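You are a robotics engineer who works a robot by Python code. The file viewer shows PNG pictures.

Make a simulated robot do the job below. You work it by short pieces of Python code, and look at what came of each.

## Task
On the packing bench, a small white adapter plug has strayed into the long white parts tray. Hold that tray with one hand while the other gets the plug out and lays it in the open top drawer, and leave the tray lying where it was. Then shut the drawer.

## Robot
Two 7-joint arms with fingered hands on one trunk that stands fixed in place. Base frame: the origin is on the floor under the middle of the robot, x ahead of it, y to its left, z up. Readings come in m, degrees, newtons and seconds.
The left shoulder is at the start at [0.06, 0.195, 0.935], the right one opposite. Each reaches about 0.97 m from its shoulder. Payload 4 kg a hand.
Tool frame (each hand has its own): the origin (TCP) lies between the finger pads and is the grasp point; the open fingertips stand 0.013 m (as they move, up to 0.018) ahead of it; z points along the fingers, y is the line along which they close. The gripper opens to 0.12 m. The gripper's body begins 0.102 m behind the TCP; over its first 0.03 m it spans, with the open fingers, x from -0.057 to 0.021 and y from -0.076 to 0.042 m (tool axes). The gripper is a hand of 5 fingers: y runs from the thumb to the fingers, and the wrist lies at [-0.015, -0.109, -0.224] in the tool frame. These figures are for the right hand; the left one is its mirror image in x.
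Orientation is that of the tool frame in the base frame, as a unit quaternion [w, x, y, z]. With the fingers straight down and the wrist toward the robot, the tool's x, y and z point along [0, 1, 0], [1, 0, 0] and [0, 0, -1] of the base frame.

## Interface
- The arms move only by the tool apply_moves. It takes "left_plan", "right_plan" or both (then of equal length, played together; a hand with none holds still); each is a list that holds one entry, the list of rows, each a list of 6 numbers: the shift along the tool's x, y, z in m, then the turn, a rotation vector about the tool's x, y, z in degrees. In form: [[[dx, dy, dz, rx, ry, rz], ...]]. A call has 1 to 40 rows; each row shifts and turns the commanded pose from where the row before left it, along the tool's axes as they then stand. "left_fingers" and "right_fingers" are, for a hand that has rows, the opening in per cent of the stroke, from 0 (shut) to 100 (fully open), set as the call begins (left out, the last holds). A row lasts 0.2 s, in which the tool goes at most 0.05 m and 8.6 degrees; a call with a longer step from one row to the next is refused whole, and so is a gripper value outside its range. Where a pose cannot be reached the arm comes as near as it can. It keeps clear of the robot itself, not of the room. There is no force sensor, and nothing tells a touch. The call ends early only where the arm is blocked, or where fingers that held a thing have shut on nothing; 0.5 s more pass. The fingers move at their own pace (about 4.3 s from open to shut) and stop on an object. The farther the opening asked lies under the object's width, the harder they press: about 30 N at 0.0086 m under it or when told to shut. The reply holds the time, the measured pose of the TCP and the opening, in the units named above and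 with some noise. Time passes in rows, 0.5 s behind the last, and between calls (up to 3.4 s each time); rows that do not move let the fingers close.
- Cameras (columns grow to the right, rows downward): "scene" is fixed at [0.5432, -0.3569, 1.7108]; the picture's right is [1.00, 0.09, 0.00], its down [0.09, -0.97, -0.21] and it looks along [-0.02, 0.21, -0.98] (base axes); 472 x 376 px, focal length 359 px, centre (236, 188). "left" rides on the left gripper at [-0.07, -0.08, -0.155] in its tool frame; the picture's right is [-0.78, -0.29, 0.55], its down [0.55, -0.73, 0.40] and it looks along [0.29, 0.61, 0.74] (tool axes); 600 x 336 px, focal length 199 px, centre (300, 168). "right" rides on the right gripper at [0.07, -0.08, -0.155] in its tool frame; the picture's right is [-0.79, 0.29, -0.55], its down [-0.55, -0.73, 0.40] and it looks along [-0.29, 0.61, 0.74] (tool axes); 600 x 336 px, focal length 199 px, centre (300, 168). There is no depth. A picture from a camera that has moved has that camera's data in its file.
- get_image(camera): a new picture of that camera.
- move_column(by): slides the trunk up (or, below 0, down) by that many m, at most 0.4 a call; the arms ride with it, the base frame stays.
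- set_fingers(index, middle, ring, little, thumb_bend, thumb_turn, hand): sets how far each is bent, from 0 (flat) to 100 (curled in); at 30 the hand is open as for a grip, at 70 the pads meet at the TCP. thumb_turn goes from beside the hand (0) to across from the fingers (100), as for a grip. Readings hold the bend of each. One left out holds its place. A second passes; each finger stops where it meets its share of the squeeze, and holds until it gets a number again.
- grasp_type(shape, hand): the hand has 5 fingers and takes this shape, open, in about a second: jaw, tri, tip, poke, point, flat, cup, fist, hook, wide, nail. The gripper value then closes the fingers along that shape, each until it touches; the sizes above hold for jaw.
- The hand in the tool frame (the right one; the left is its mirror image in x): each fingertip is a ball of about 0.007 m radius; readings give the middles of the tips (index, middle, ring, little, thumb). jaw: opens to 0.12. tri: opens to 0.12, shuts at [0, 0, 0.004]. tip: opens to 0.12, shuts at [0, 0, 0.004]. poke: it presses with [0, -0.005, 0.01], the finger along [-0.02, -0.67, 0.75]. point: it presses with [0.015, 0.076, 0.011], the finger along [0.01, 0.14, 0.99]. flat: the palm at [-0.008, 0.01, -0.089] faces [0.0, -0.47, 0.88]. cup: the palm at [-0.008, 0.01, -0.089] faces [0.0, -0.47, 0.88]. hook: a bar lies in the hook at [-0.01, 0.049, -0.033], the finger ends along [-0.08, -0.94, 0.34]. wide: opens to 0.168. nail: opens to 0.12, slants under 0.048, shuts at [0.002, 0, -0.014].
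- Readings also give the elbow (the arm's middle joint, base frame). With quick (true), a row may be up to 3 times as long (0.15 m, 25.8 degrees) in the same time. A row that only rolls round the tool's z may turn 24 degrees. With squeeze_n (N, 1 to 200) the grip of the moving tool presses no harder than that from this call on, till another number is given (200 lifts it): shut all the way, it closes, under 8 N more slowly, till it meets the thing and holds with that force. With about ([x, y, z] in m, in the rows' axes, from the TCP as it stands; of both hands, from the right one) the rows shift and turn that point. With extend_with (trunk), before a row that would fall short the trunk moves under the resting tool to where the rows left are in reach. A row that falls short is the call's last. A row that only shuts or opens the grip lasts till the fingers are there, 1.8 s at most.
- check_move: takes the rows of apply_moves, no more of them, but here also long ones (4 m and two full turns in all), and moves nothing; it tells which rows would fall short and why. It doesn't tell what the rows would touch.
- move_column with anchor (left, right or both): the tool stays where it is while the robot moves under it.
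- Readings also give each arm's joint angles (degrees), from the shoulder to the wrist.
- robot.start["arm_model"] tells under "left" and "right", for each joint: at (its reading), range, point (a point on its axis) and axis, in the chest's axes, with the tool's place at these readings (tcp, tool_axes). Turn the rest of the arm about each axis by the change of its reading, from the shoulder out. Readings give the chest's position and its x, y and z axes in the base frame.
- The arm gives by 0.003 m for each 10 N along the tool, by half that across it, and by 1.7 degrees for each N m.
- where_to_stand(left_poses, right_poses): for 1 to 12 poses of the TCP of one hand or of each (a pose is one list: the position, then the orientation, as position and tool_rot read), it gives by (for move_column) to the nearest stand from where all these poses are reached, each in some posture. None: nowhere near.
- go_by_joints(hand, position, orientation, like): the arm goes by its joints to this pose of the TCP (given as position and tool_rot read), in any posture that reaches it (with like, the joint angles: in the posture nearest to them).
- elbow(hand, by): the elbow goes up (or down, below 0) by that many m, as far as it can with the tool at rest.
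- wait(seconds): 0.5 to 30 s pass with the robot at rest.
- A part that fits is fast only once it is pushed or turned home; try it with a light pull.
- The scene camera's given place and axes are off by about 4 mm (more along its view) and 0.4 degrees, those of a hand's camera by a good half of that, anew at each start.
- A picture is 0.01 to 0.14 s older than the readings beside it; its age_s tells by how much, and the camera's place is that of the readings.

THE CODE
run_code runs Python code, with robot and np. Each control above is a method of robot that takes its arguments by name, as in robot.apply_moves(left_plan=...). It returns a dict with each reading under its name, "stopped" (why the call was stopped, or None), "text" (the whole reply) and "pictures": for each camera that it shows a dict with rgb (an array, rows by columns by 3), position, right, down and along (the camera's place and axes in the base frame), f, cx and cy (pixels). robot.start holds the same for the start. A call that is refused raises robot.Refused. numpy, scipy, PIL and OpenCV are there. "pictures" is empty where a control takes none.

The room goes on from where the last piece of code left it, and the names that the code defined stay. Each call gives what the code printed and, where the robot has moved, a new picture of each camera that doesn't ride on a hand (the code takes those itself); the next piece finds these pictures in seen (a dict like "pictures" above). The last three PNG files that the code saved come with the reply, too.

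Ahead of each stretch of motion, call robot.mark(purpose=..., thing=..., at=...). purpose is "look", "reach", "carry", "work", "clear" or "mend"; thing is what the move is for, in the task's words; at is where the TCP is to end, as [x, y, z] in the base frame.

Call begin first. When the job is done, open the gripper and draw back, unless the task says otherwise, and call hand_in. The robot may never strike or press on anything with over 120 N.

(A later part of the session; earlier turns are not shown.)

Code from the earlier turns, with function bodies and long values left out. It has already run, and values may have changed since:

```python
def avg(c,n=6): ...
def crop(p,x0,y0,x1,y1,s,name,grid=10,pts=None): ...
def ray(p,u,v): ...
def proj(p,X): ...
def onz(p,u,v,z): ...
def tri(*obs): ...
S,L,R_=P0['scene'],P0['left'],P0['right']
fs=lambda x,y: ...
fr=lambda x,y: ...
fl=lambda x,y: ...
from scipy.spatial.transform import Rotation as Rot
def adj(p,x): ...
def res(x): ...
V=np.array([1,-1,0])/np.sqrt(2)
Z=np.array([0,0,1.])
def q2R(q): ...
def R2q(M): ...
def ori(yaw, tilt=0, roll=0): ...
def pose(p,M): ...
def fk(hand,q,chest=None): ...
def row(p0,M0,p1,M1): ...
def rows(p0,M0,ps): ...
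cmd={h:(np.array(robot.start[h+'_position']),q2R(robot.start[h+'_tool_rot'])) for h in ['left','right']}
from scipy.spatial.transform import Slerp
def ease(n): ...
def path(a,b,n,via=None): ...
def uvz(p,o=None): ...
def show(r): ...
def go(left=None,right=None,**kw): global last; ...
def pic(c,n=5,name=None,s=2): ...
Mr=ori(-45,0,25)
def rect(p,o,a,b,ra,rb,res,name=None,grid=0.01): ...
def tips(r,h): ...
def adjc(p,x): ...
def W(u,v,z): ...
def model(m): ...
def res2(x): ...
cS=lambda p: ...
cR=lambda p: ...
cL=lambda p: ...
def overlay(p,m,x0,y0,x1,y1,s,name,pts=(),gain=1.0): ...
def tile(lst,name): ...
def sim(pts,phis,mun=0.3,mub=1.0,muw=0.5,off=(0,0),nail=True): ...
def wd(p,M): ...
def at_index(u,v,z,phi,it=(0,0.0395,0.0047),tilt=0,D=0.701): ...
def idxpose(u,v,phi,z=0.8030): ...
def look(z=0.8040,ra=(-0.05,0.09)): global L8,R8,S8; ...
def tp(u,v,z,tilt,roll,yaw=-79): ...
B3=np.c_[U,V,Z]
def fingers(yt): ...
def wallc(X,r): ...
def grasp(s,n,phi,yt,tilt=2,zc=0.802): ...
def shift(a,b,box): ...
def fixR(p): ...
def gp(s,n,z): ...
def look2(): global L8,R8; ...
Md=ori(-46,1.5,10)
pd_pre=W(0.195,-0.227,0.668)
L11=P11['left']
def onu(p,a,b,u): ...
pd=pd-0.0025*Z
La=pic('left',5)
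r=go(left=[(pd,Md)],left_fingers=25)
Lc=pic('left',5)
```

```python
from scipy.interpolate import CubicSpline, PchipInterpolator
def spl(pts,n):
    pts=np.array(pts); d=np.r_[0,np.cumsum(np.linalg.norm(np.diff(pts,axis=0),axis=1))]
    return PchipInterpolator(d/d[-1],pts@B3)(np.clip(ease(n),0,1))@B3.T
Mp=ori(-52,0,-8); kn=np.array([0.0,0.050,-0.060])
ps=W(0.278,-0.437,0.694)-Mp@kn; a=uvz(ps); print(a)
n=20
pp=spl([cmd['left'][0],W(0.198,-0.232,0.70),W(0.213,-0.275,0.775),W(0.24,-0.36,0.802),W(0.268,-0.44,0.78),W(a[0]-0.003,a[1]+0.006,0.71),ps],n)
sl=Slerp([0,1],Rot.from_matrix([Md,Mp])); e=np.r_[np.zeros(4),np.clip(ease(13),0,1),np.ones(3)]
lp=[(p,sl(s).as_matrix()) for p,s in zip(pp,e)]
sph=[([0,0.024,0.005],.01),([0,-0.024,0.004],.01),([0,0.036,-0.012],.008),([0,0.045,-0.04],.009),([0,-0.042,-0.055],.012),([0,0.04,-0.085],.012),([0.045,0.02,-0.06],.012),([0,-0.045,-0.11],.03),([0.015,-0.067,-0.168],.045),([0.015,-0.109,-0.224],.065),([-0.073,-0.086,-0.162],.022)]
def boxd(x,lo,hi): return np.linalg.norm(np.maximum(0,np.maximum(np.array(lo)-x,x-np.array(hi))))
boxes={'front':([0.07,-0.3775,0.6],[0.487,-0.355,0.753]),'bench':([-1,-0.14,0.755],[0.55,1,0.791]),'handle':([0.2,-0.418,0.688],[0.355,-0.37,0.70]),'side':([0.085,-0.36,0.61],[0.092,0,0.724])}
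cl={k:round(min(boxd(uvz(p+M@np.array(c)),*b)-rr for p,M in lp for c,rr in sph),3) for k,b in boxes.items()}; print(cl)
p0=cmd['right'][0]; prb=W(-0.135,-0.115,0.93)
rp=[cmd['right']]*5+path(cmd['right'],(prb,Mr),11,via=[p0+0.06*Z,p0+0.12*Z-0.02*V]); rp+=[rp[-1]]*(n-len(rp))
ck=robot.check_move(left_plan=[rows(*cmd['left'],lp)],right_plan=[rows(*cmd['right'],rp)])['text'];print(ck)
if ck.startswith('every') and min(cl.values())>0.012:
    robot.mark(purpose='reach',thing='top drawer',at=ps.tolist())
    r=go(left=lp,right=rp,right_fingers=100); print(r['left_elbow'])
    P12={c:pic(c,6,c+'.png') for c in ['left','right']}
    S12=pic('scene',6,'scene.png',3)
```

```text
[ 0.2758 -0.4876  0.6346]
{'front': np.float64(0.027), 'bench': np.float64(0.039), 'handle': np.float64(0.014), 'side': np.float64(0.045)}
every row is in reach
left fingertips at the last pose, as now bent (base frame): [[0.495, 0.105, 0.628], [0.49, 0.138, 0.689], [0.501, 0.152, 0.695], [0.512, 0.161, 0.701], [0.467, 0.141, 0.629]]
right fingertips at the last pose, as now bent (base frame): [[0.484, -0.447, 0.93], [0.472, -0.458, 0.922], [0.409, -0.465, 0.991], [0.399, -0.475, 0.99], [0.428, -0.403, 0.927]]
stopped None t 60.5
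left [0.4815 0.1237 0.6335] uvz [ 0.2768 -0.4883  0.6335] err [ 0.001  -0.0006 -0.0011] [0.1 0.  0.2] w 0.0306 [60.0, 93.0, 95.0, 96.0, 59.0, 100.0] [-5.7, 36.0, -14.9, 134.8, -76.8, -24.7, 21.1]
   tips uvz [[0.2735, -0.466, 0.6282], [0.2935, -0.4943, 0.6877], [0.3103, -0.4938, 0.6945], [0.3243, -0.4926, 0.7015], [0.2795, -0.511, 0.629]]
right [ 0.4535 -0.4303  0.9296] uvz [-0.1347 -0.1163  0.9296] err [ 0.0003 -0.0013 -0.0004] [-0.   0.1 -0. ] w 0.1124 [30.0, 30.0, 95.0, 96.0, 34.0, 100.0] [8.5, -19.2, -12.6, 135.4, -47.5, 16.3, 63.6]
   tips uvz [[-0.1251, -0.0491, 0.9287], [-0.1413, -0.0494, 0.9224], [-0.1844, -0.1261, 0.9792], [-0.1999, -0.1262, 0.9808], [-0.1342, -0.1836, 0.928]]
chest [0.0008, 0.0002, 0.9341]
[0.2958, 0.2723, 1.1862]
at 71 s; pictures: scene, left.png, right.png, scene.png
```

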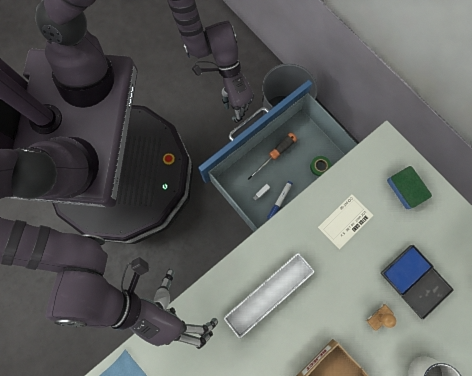

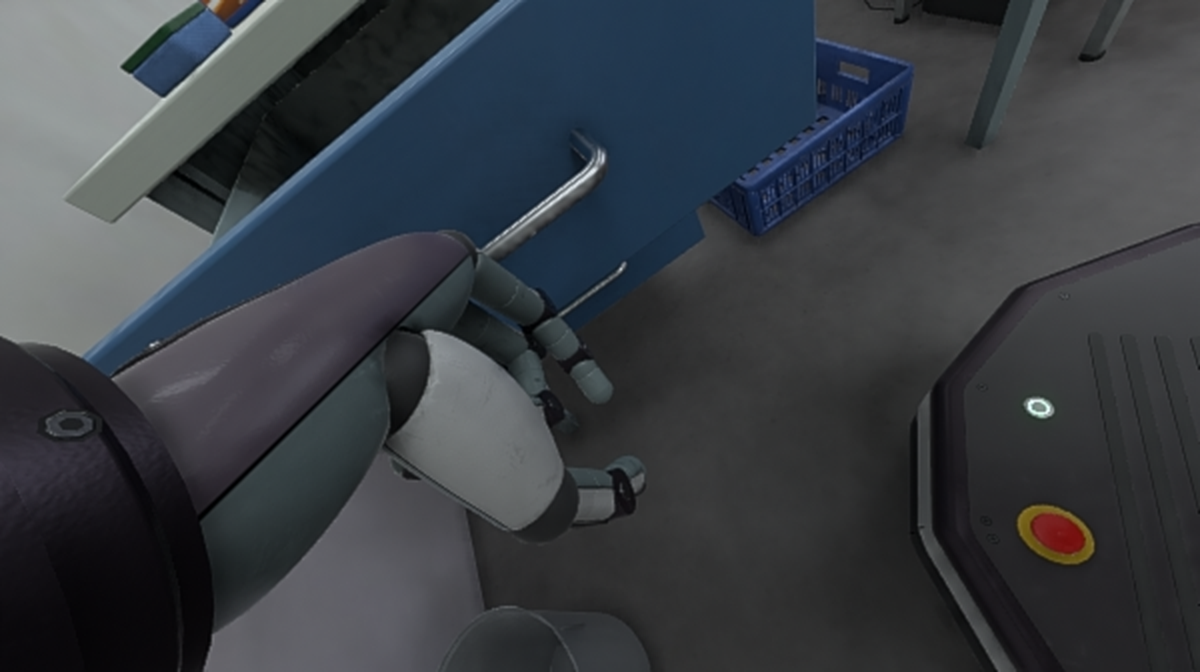

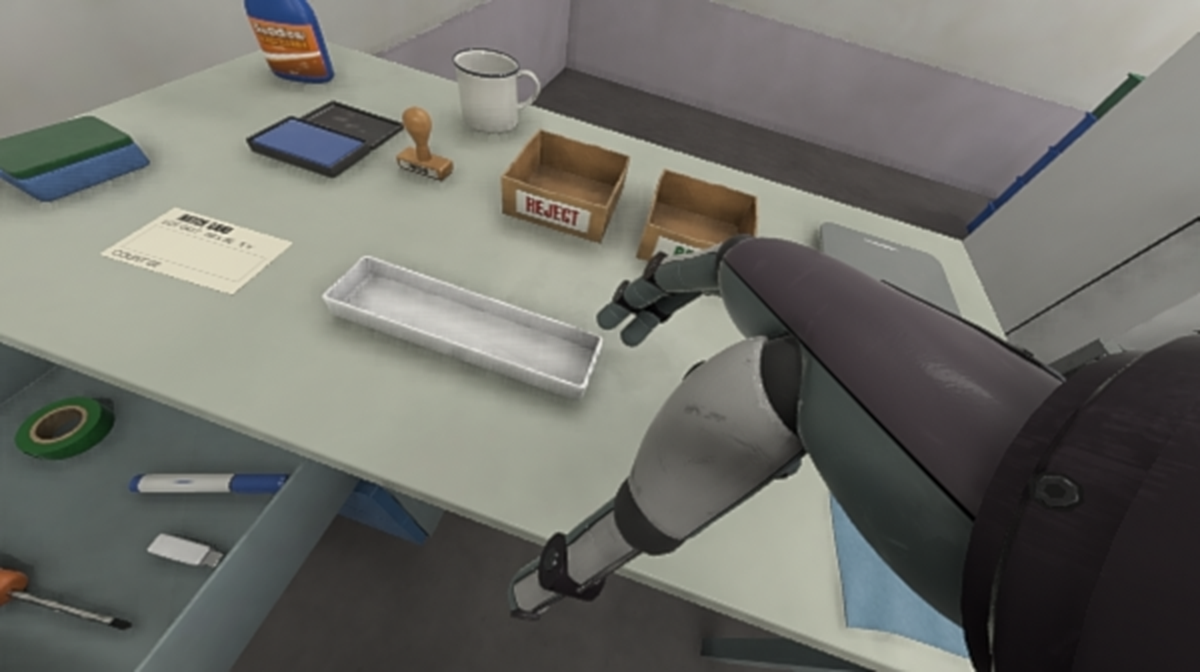

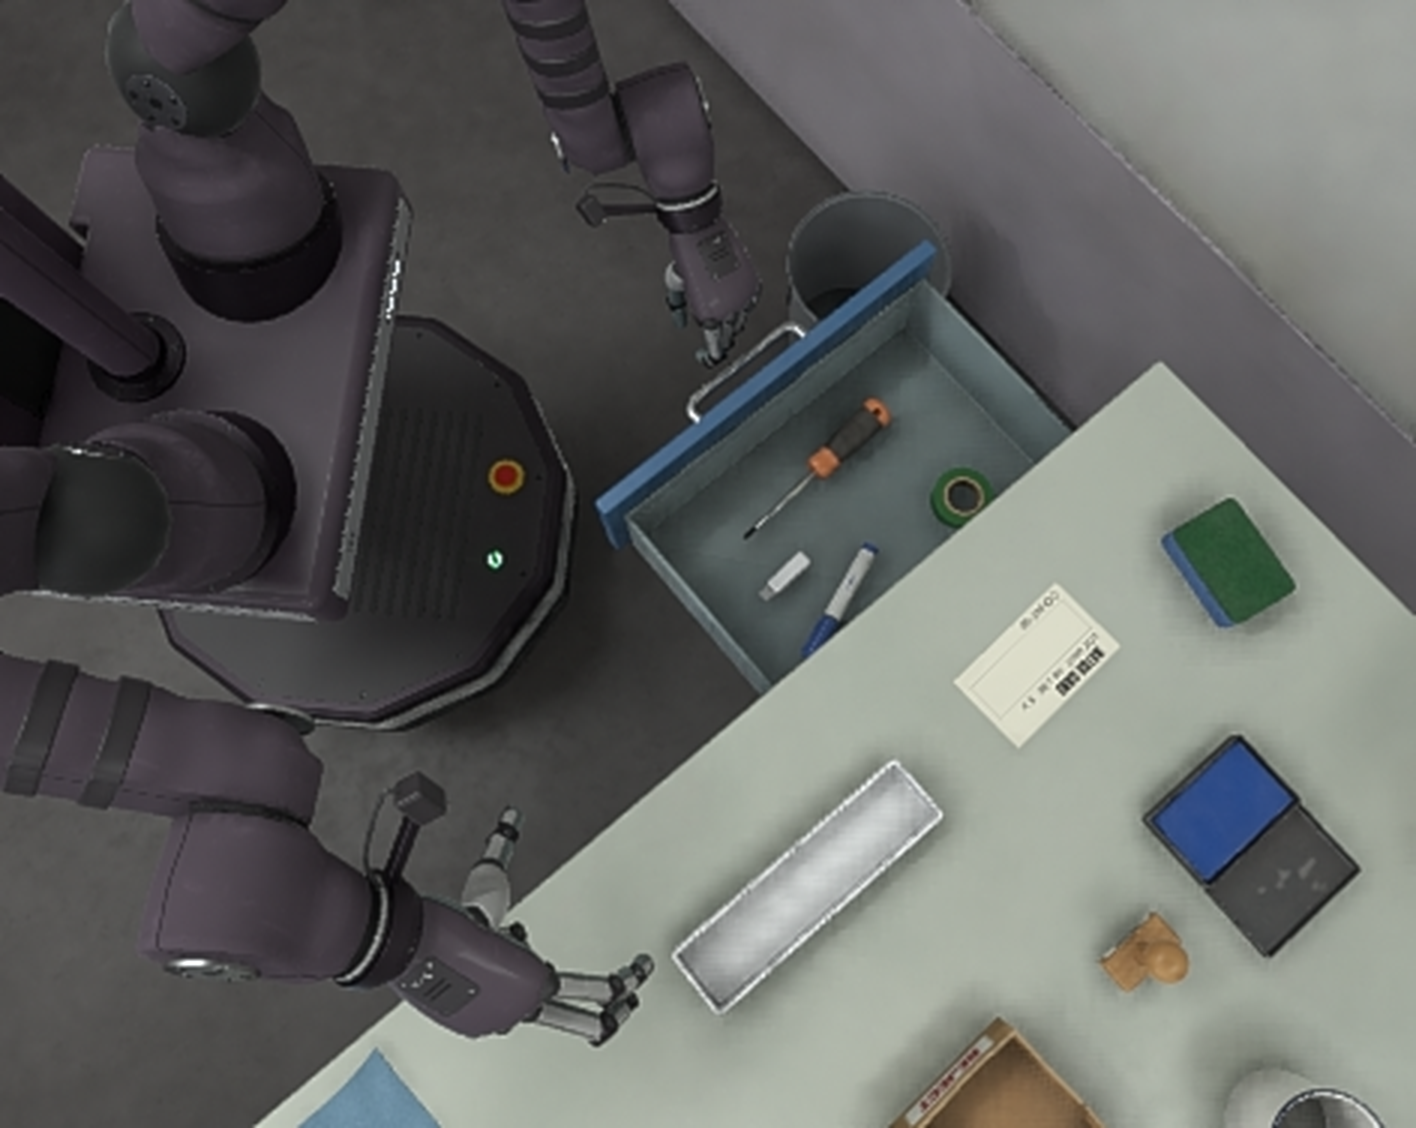

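```python
st_=np.r_[0.006,0.007,0.005,0.004,0.005,0.0065,0.008,0.0095,0.011,0.0125,0.014,np.full(8,0.015),0.0135,0.012,0.010,0.008,0.0065,0.005,0.003]
d=np.cumsum(st_); print(d[-1])
lp=[(ps+x*V,Mp) for x in d]
ck=robot.check_move(left_plan=[rows(*cmd['left'],lp)])['text'];print(ck)
if ck.startswith('every'):
    robot.mark(purpose='work',thing='top drawer',at=(ps+0.268*V).tolist())
    r=go(left=lp)
    P13={c:pic(c,4,c+'.png') for c in ['left','right']}
    q=dict(cR(P13['right'])); q['rgb']=np.clip(q['rgb']*1.8,0,255).astype(np.uint8)
    rect(q,W(0.0712,0,0),V,Z,(-0.19,-0.07),(0.52,0.80),0.0003,'a.png')
```

```text
0.2665000000000001
every row is in reach
left fingertips at the last pose, as now bent (base frame): [[0.683, -0.083, 0.629], [0.677, -0.05, 0.688], [0.69, -0.037, 0.696], [0.7, -0.028, 0.702], [0.656, -0.048, 0.63]]
stopped None t 79.1
left [ 0.6697 -0.0642  0.6343] uvz [ 0.277  -0.2223  0.6343] err [ 0.0012 -0.0012 -0.0003] [0.1 0.1 0.2] w 0.0327 [60.0, 93.0, 95.0, 96.0, 59.0, 100.0] [-20.3, 62.6, -17.5, 89.1, -107.5, -25.9, 76.0]
   tips uvz [[0.2739, -0.201, 0.63], [0.2936, -0.2285, 0.6886], [0.3104, -0.2279, 0.6953], [0.3244, -0.2268, 0.7024], [0.2797, -0.2451, 0.6298]]
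right [ 0.4523 -0.43    0.9292] uvz [-0.1353 -0.1174  0.9292] err [-0.0003 -0.0024 -0.0008] [-0.   0.1 -0. ] w 0.1124 [30.0, 30.0, 95.0, 96.0, 34.0, 100.0] [8.3, -19.3, -12.8, 135.3, -47.2, 16.4, 63.3]
   tips uvz [[-0.1257, -0.0502, 0.9283], [-0.142, -0.0505, 0.922], [-0.1851, -0.1272, 0.9788], [-0.2005, -0.1273, 0.9804], [-0.1349, -0.1847, 0.9276]]
chest [0.0012, -0.0002, 0.934]
at 84 s; pictures: scene, left.png, right.png, a.png
```

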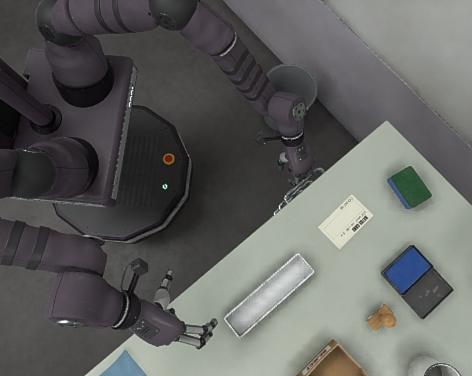

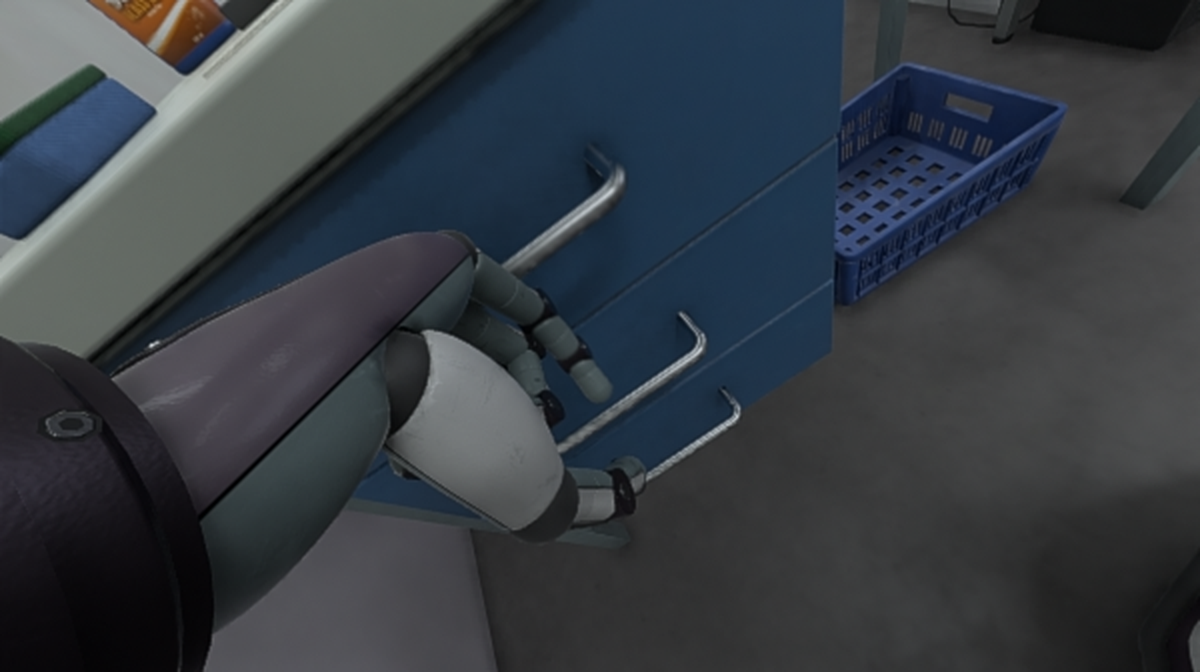

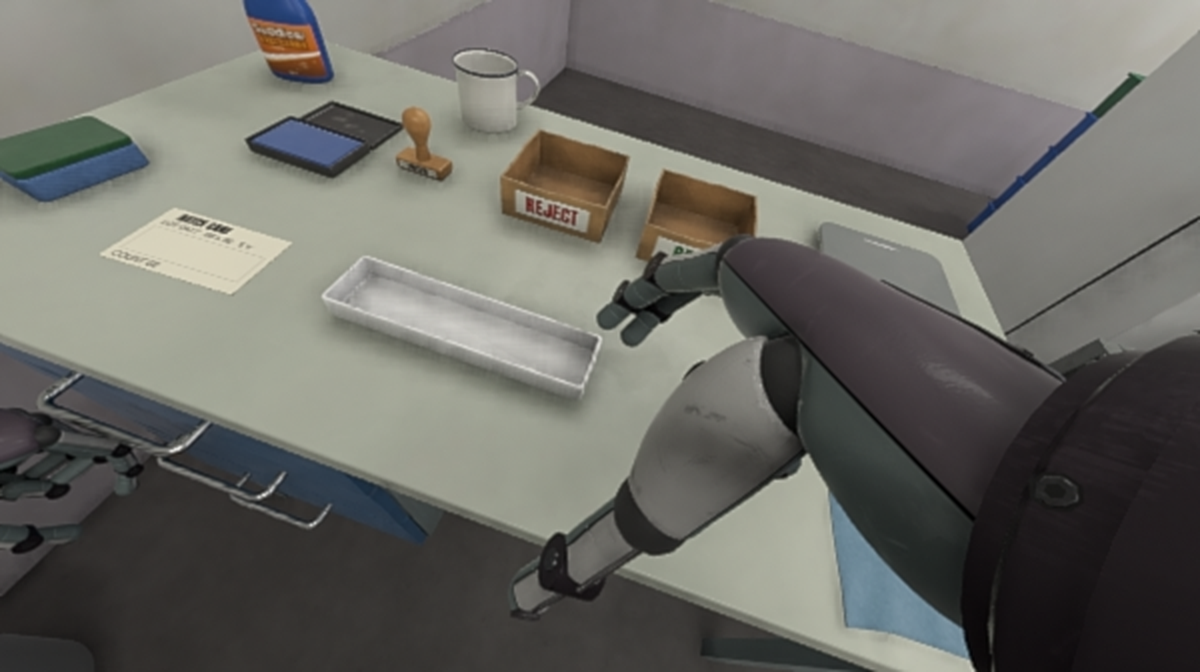

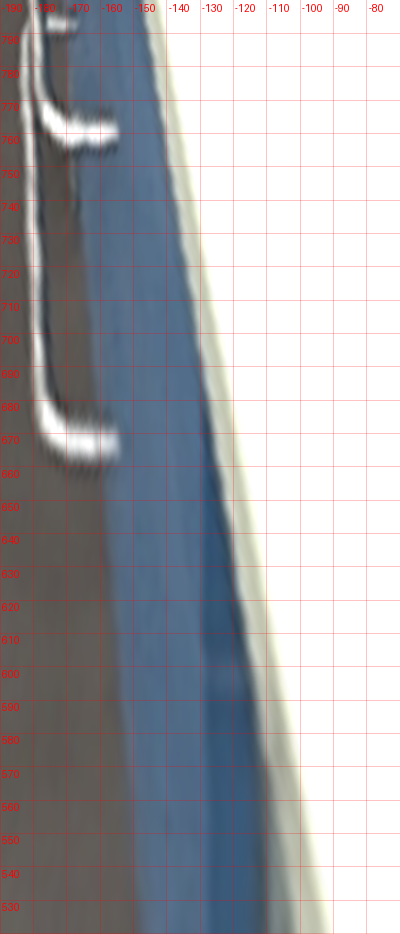

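```python
def edge(p):
    q=cL(p); a=p['rgb'].astype(float); out=[]
    for y in [4,12,20,28,36,44,156,162,168]:
        b=(a[y-1:y+2,400:440,2]-a[y-1:y+2,400:440,0]).mean(0); hi,lo=np.median(b[:8]),np.median(b[-12:])
        x=400+np.clip((b-lo)/(hi-lo),0,1.0)[8:32].sum()+8; out.append(uvz(onu(q,x,y+0.5,0.0712))[1:].tolist())
    return out
print(edge(P13['left']))
q=dict(cL(P13['left'])); q['rgb']=np.clip(q['rgb']*2.2,0,255).astype(np.uint8)
rect(q,W(0.0712,0,0),V,Z,(-0.20,-0.06),(0.52,0.70),0.0002,'a.png')
```

```text
[[-0.1282, 0.6728], [-0.1284, 0.6657], [-0.1282, 0.6581], [-0.1283, 0.65], [-0.1282, 0.6414], [-0.1254, 0.6315], [-0.1263, 0.3867], [-0.126, 0.361], [-0.1261, 0.3333]]
at 84 s; pictures: a.png
```

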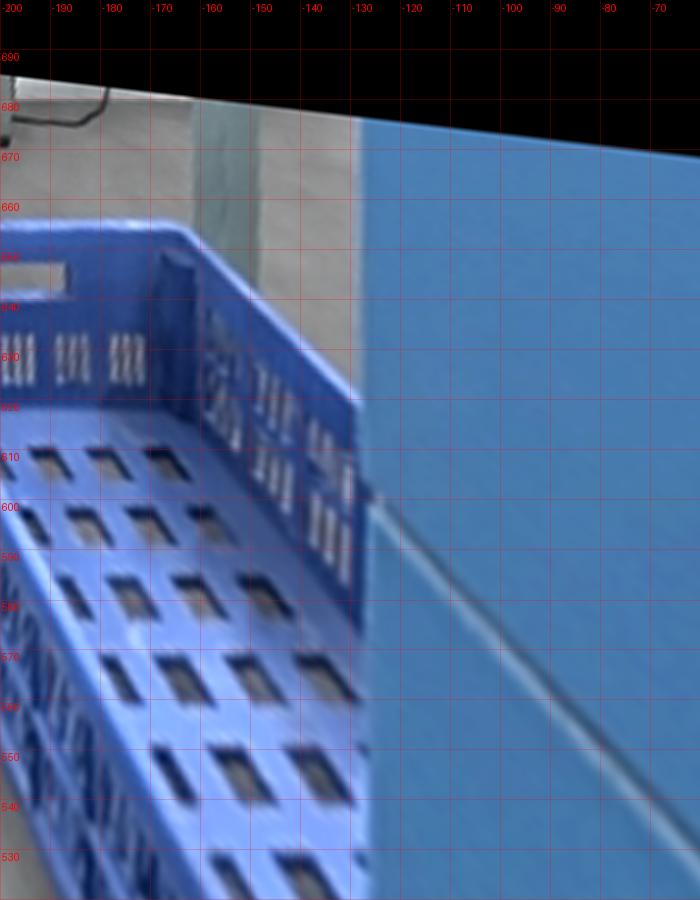

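```python
pe=cmd['left'][0]
robot.mark(purpose='work',thing='top drawer',at=(pe+0.004*V).tolist())
r=go(left=[(pe+0.002*V,Mp),(pe+0.004*V,Mp)])
L14=pic('left',3); print(edge(L14))
q=dict(cL(L14)); q['rgb']=np.clip(q['rgb']*2.2,0,255).astype(np.uint8)
rect(q,W(0.0712,0,0),V,Z,(-0.20,-0.06),(0.52,0.70),0.0002,'a.png')
```

```text
stopped None t 85.5
left [ 0.6728 -0.0665  0.6348] uvz [ 0.2776 -0.2185  0.6348] err [ 0.0018 -0.0014  0.0002] [-0.4  0.3  0.2] w 0.0315 [61.0, 93.0, 95.0, 96.0, 59.0, 100.0] [-20.3, 62.8, -17.3, 88.7, -107.2, -25.9, 75.6]
   tips uvz [[0.2743, -0.1979, 0.6313], [0.294, -0.2251, 0.6891], [0.3108, -0.2246, 0.6959], [0.3248, -0.2235, 0.703], [0.2803, -0.2412, 0.6301]]
right [ 0.4522 -0.4299  0.9293] uvz [-0.1353 -0.1175  0.9293] err [-0.0003 -0.0025 -0.0007] [-0.   0.1 -0. ] w 0.1124 [30.0, 30.0, 95.0, 96.0, 34.0, 100.0] [8.3, -19.3, -12.8, 135.3, -47.3, 16.4, 63.3]
   tips uvz [[-0.1257, -0.0503, 0.9284], [-0.142, -0.0506, 0.9221], [-0.1851, -0.1273, 0.9789], [-0.2005, -0.1274, 0.9805], [-0.1349, -0.1848, 0.9277]]
chest [0.0009, -0.0001, 0.934]
[[-0.1298, 0.6726], [-0.1297, 0.6655], [-0.1298, 0.6579], [-0.1297, 0.6499], [-0.1294, 0.6413], [-0.1287, 0.6321], [-0.1292, 0.393], [-0.1286, 0.3678], [-0.1292, 0.3417]]
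at 87 s; pictures: scene, a.png
```

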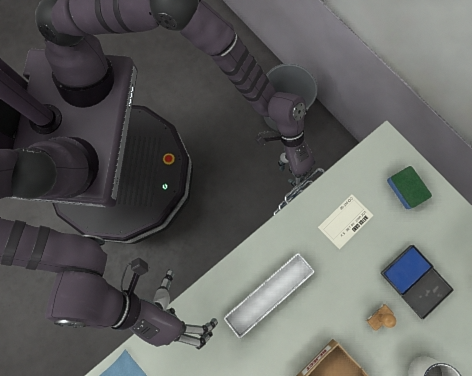

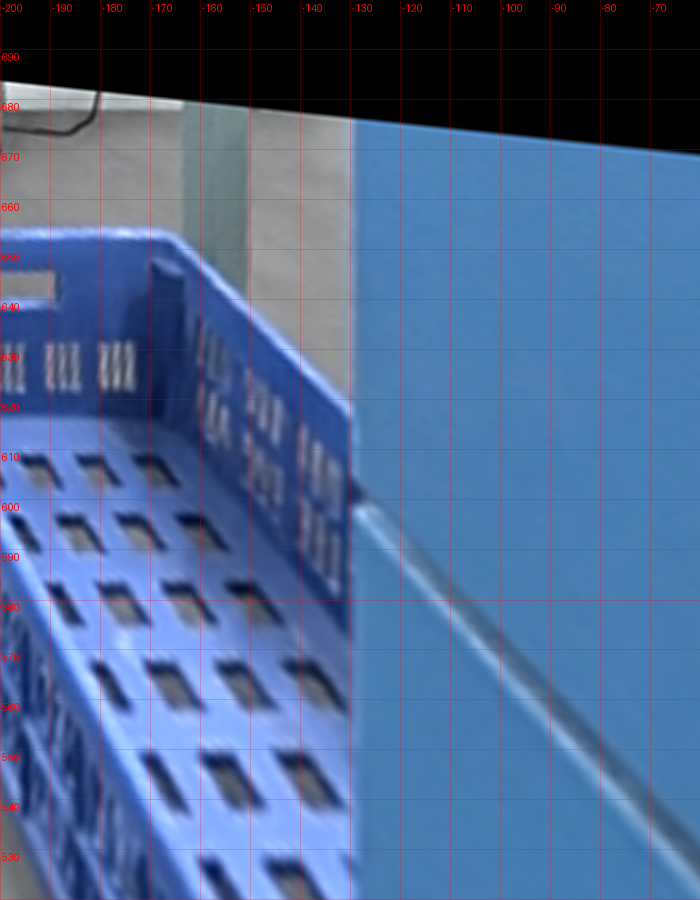

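```python
p0=cmd['left'][0]; pb=p0-0.15*V+0.09*Z
robot.mark(purpose='clear',thing='top drawer',at=pb.tolist())
r=go(left=path(cmd['left'],(pb,Mp),9,via=[p0-0.11*V]),left_fingers=100,squeeze_n=200)
L15=pic('left',2,'left.png'); print(edge(L15))
S15=pic('scene',2,'scene.png',2); R15=pic('right',1,'right.png')
print('tray shift px',shift(S,S15,(218,310,252,345)),shift(S,S15,(285,248,320,280)))
```

```text
stopped None t 91.1
left [0.5661 0.0368 0.7252] uvz [ 0.2752 -0.367   0.7252] err [-0.0006  0.0002  0.0006] [0.1 0.1 0.2] w 0.1195 [30.0, 93.0, 95.0, 96.0, 30.0, 97.0] [-16.8, 35.4, -17.1, 119.1, -108.7, -23.7, 65.7]
   tips uvz [[0.2659, -0.3, 0.7215], [0.2918, -0.3731, 0.7795], [0.3085, -0.3726, 0.7862], [0.3226, -0.3714, 0.7933], [0.2832, -0.433, 0.7237]]
right [ 0.4523 -0.4298  0.9293] uvz [-0.1352 -0.1175  0.9293] err [-0.0002 -0.0025 -0.0007] [-0.   0.1 -0. ] w 0.1124 [30.0, 30.0, 95.0, 96.0, 34.0, 100.0] [8.2, -19.3, -12.8, 135.2, -47.2, 16.5, 63.3]
   tips uvz [[-0.1256, -0.0503, 0.9284], [-0.1418, -0.0506, 0.9221], [-0.1849, -0.1273, 0.9789], [-0.2004, -0.1274, 0.9805], [-0.1347, -0.1848, 0.9277]]
chest [0.0009, 0.0, 0.9337]
[[-0.2579, 0.7604], [-0.2641, 0.7538], [-0.2801, 0.7489], [-0.2838, 0.7419], [-0.2818, 0.7331], [-0.2642, 0.7191], [-0.2776, 0.4835], [-0.2658, 0.4432], [-0.2969, 0.4592]]
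tray shift px [ 0.   -0.23] [-0.21 -0.21]
at 95 s; pictures: scene, left.png, scene.png, right.png
```

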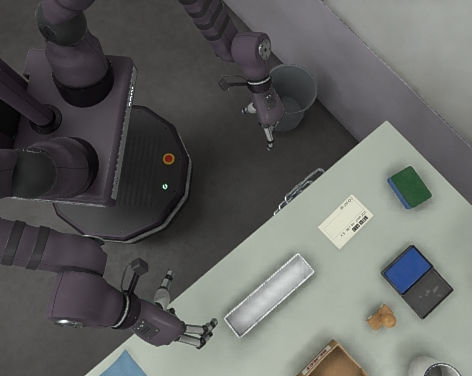

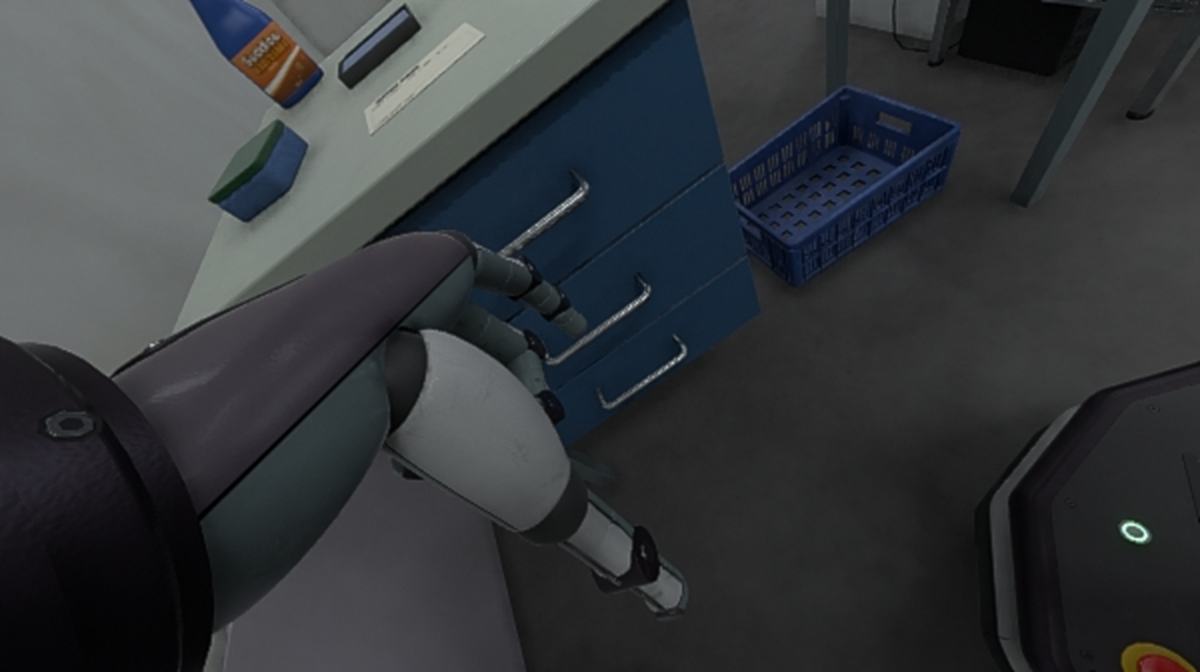

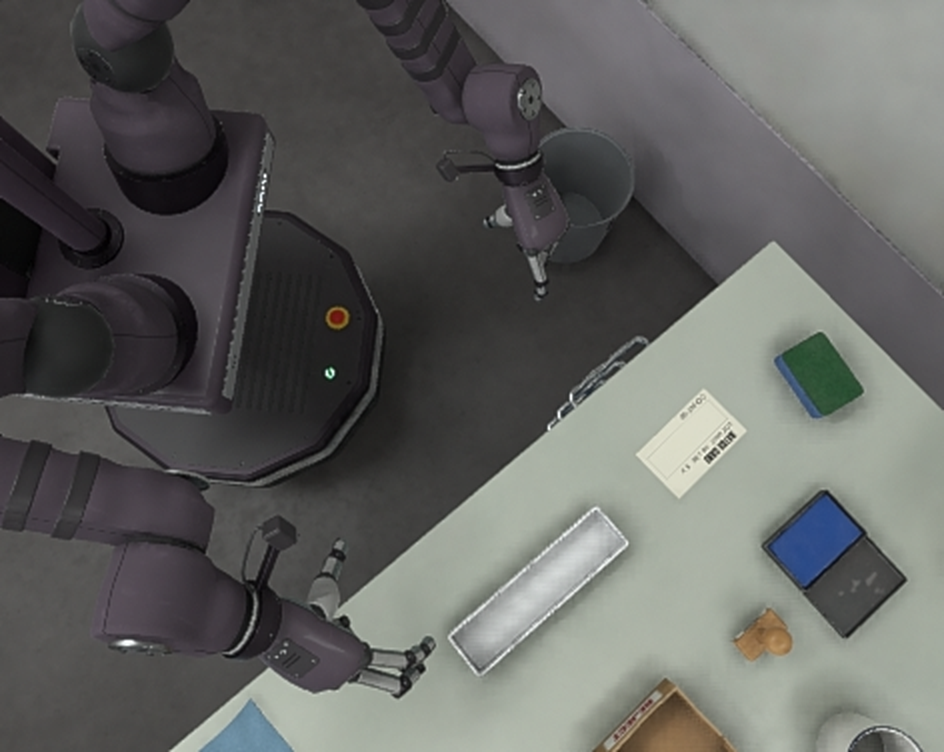

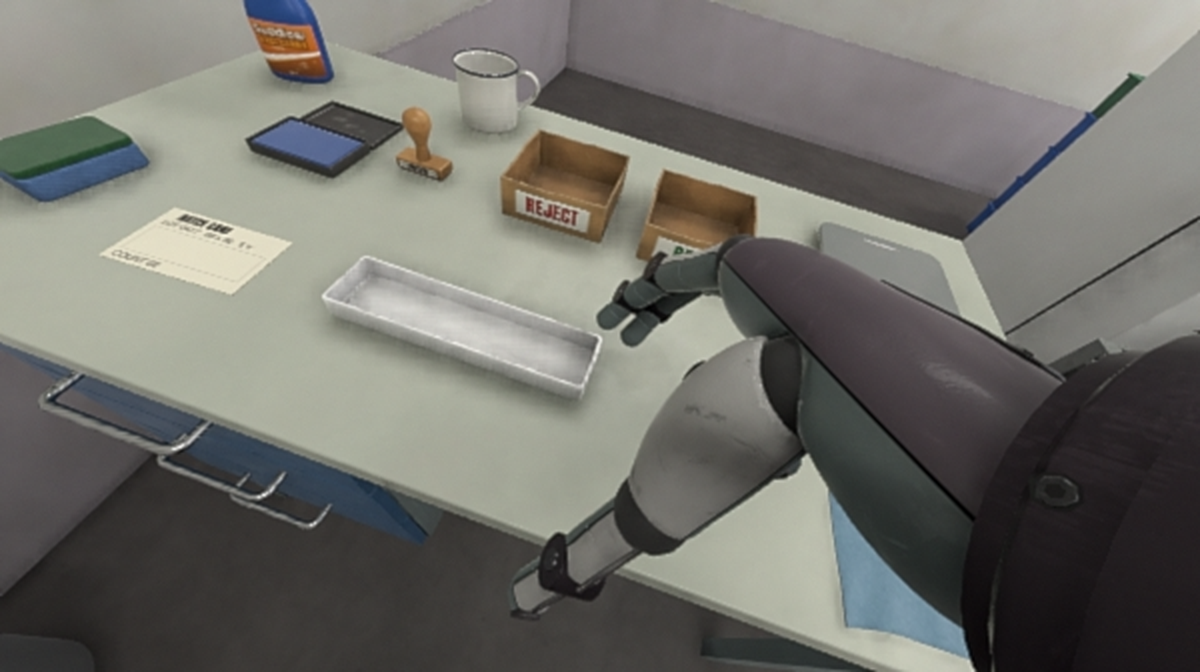

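Request:
hand_in()

```text
Handed in.
```

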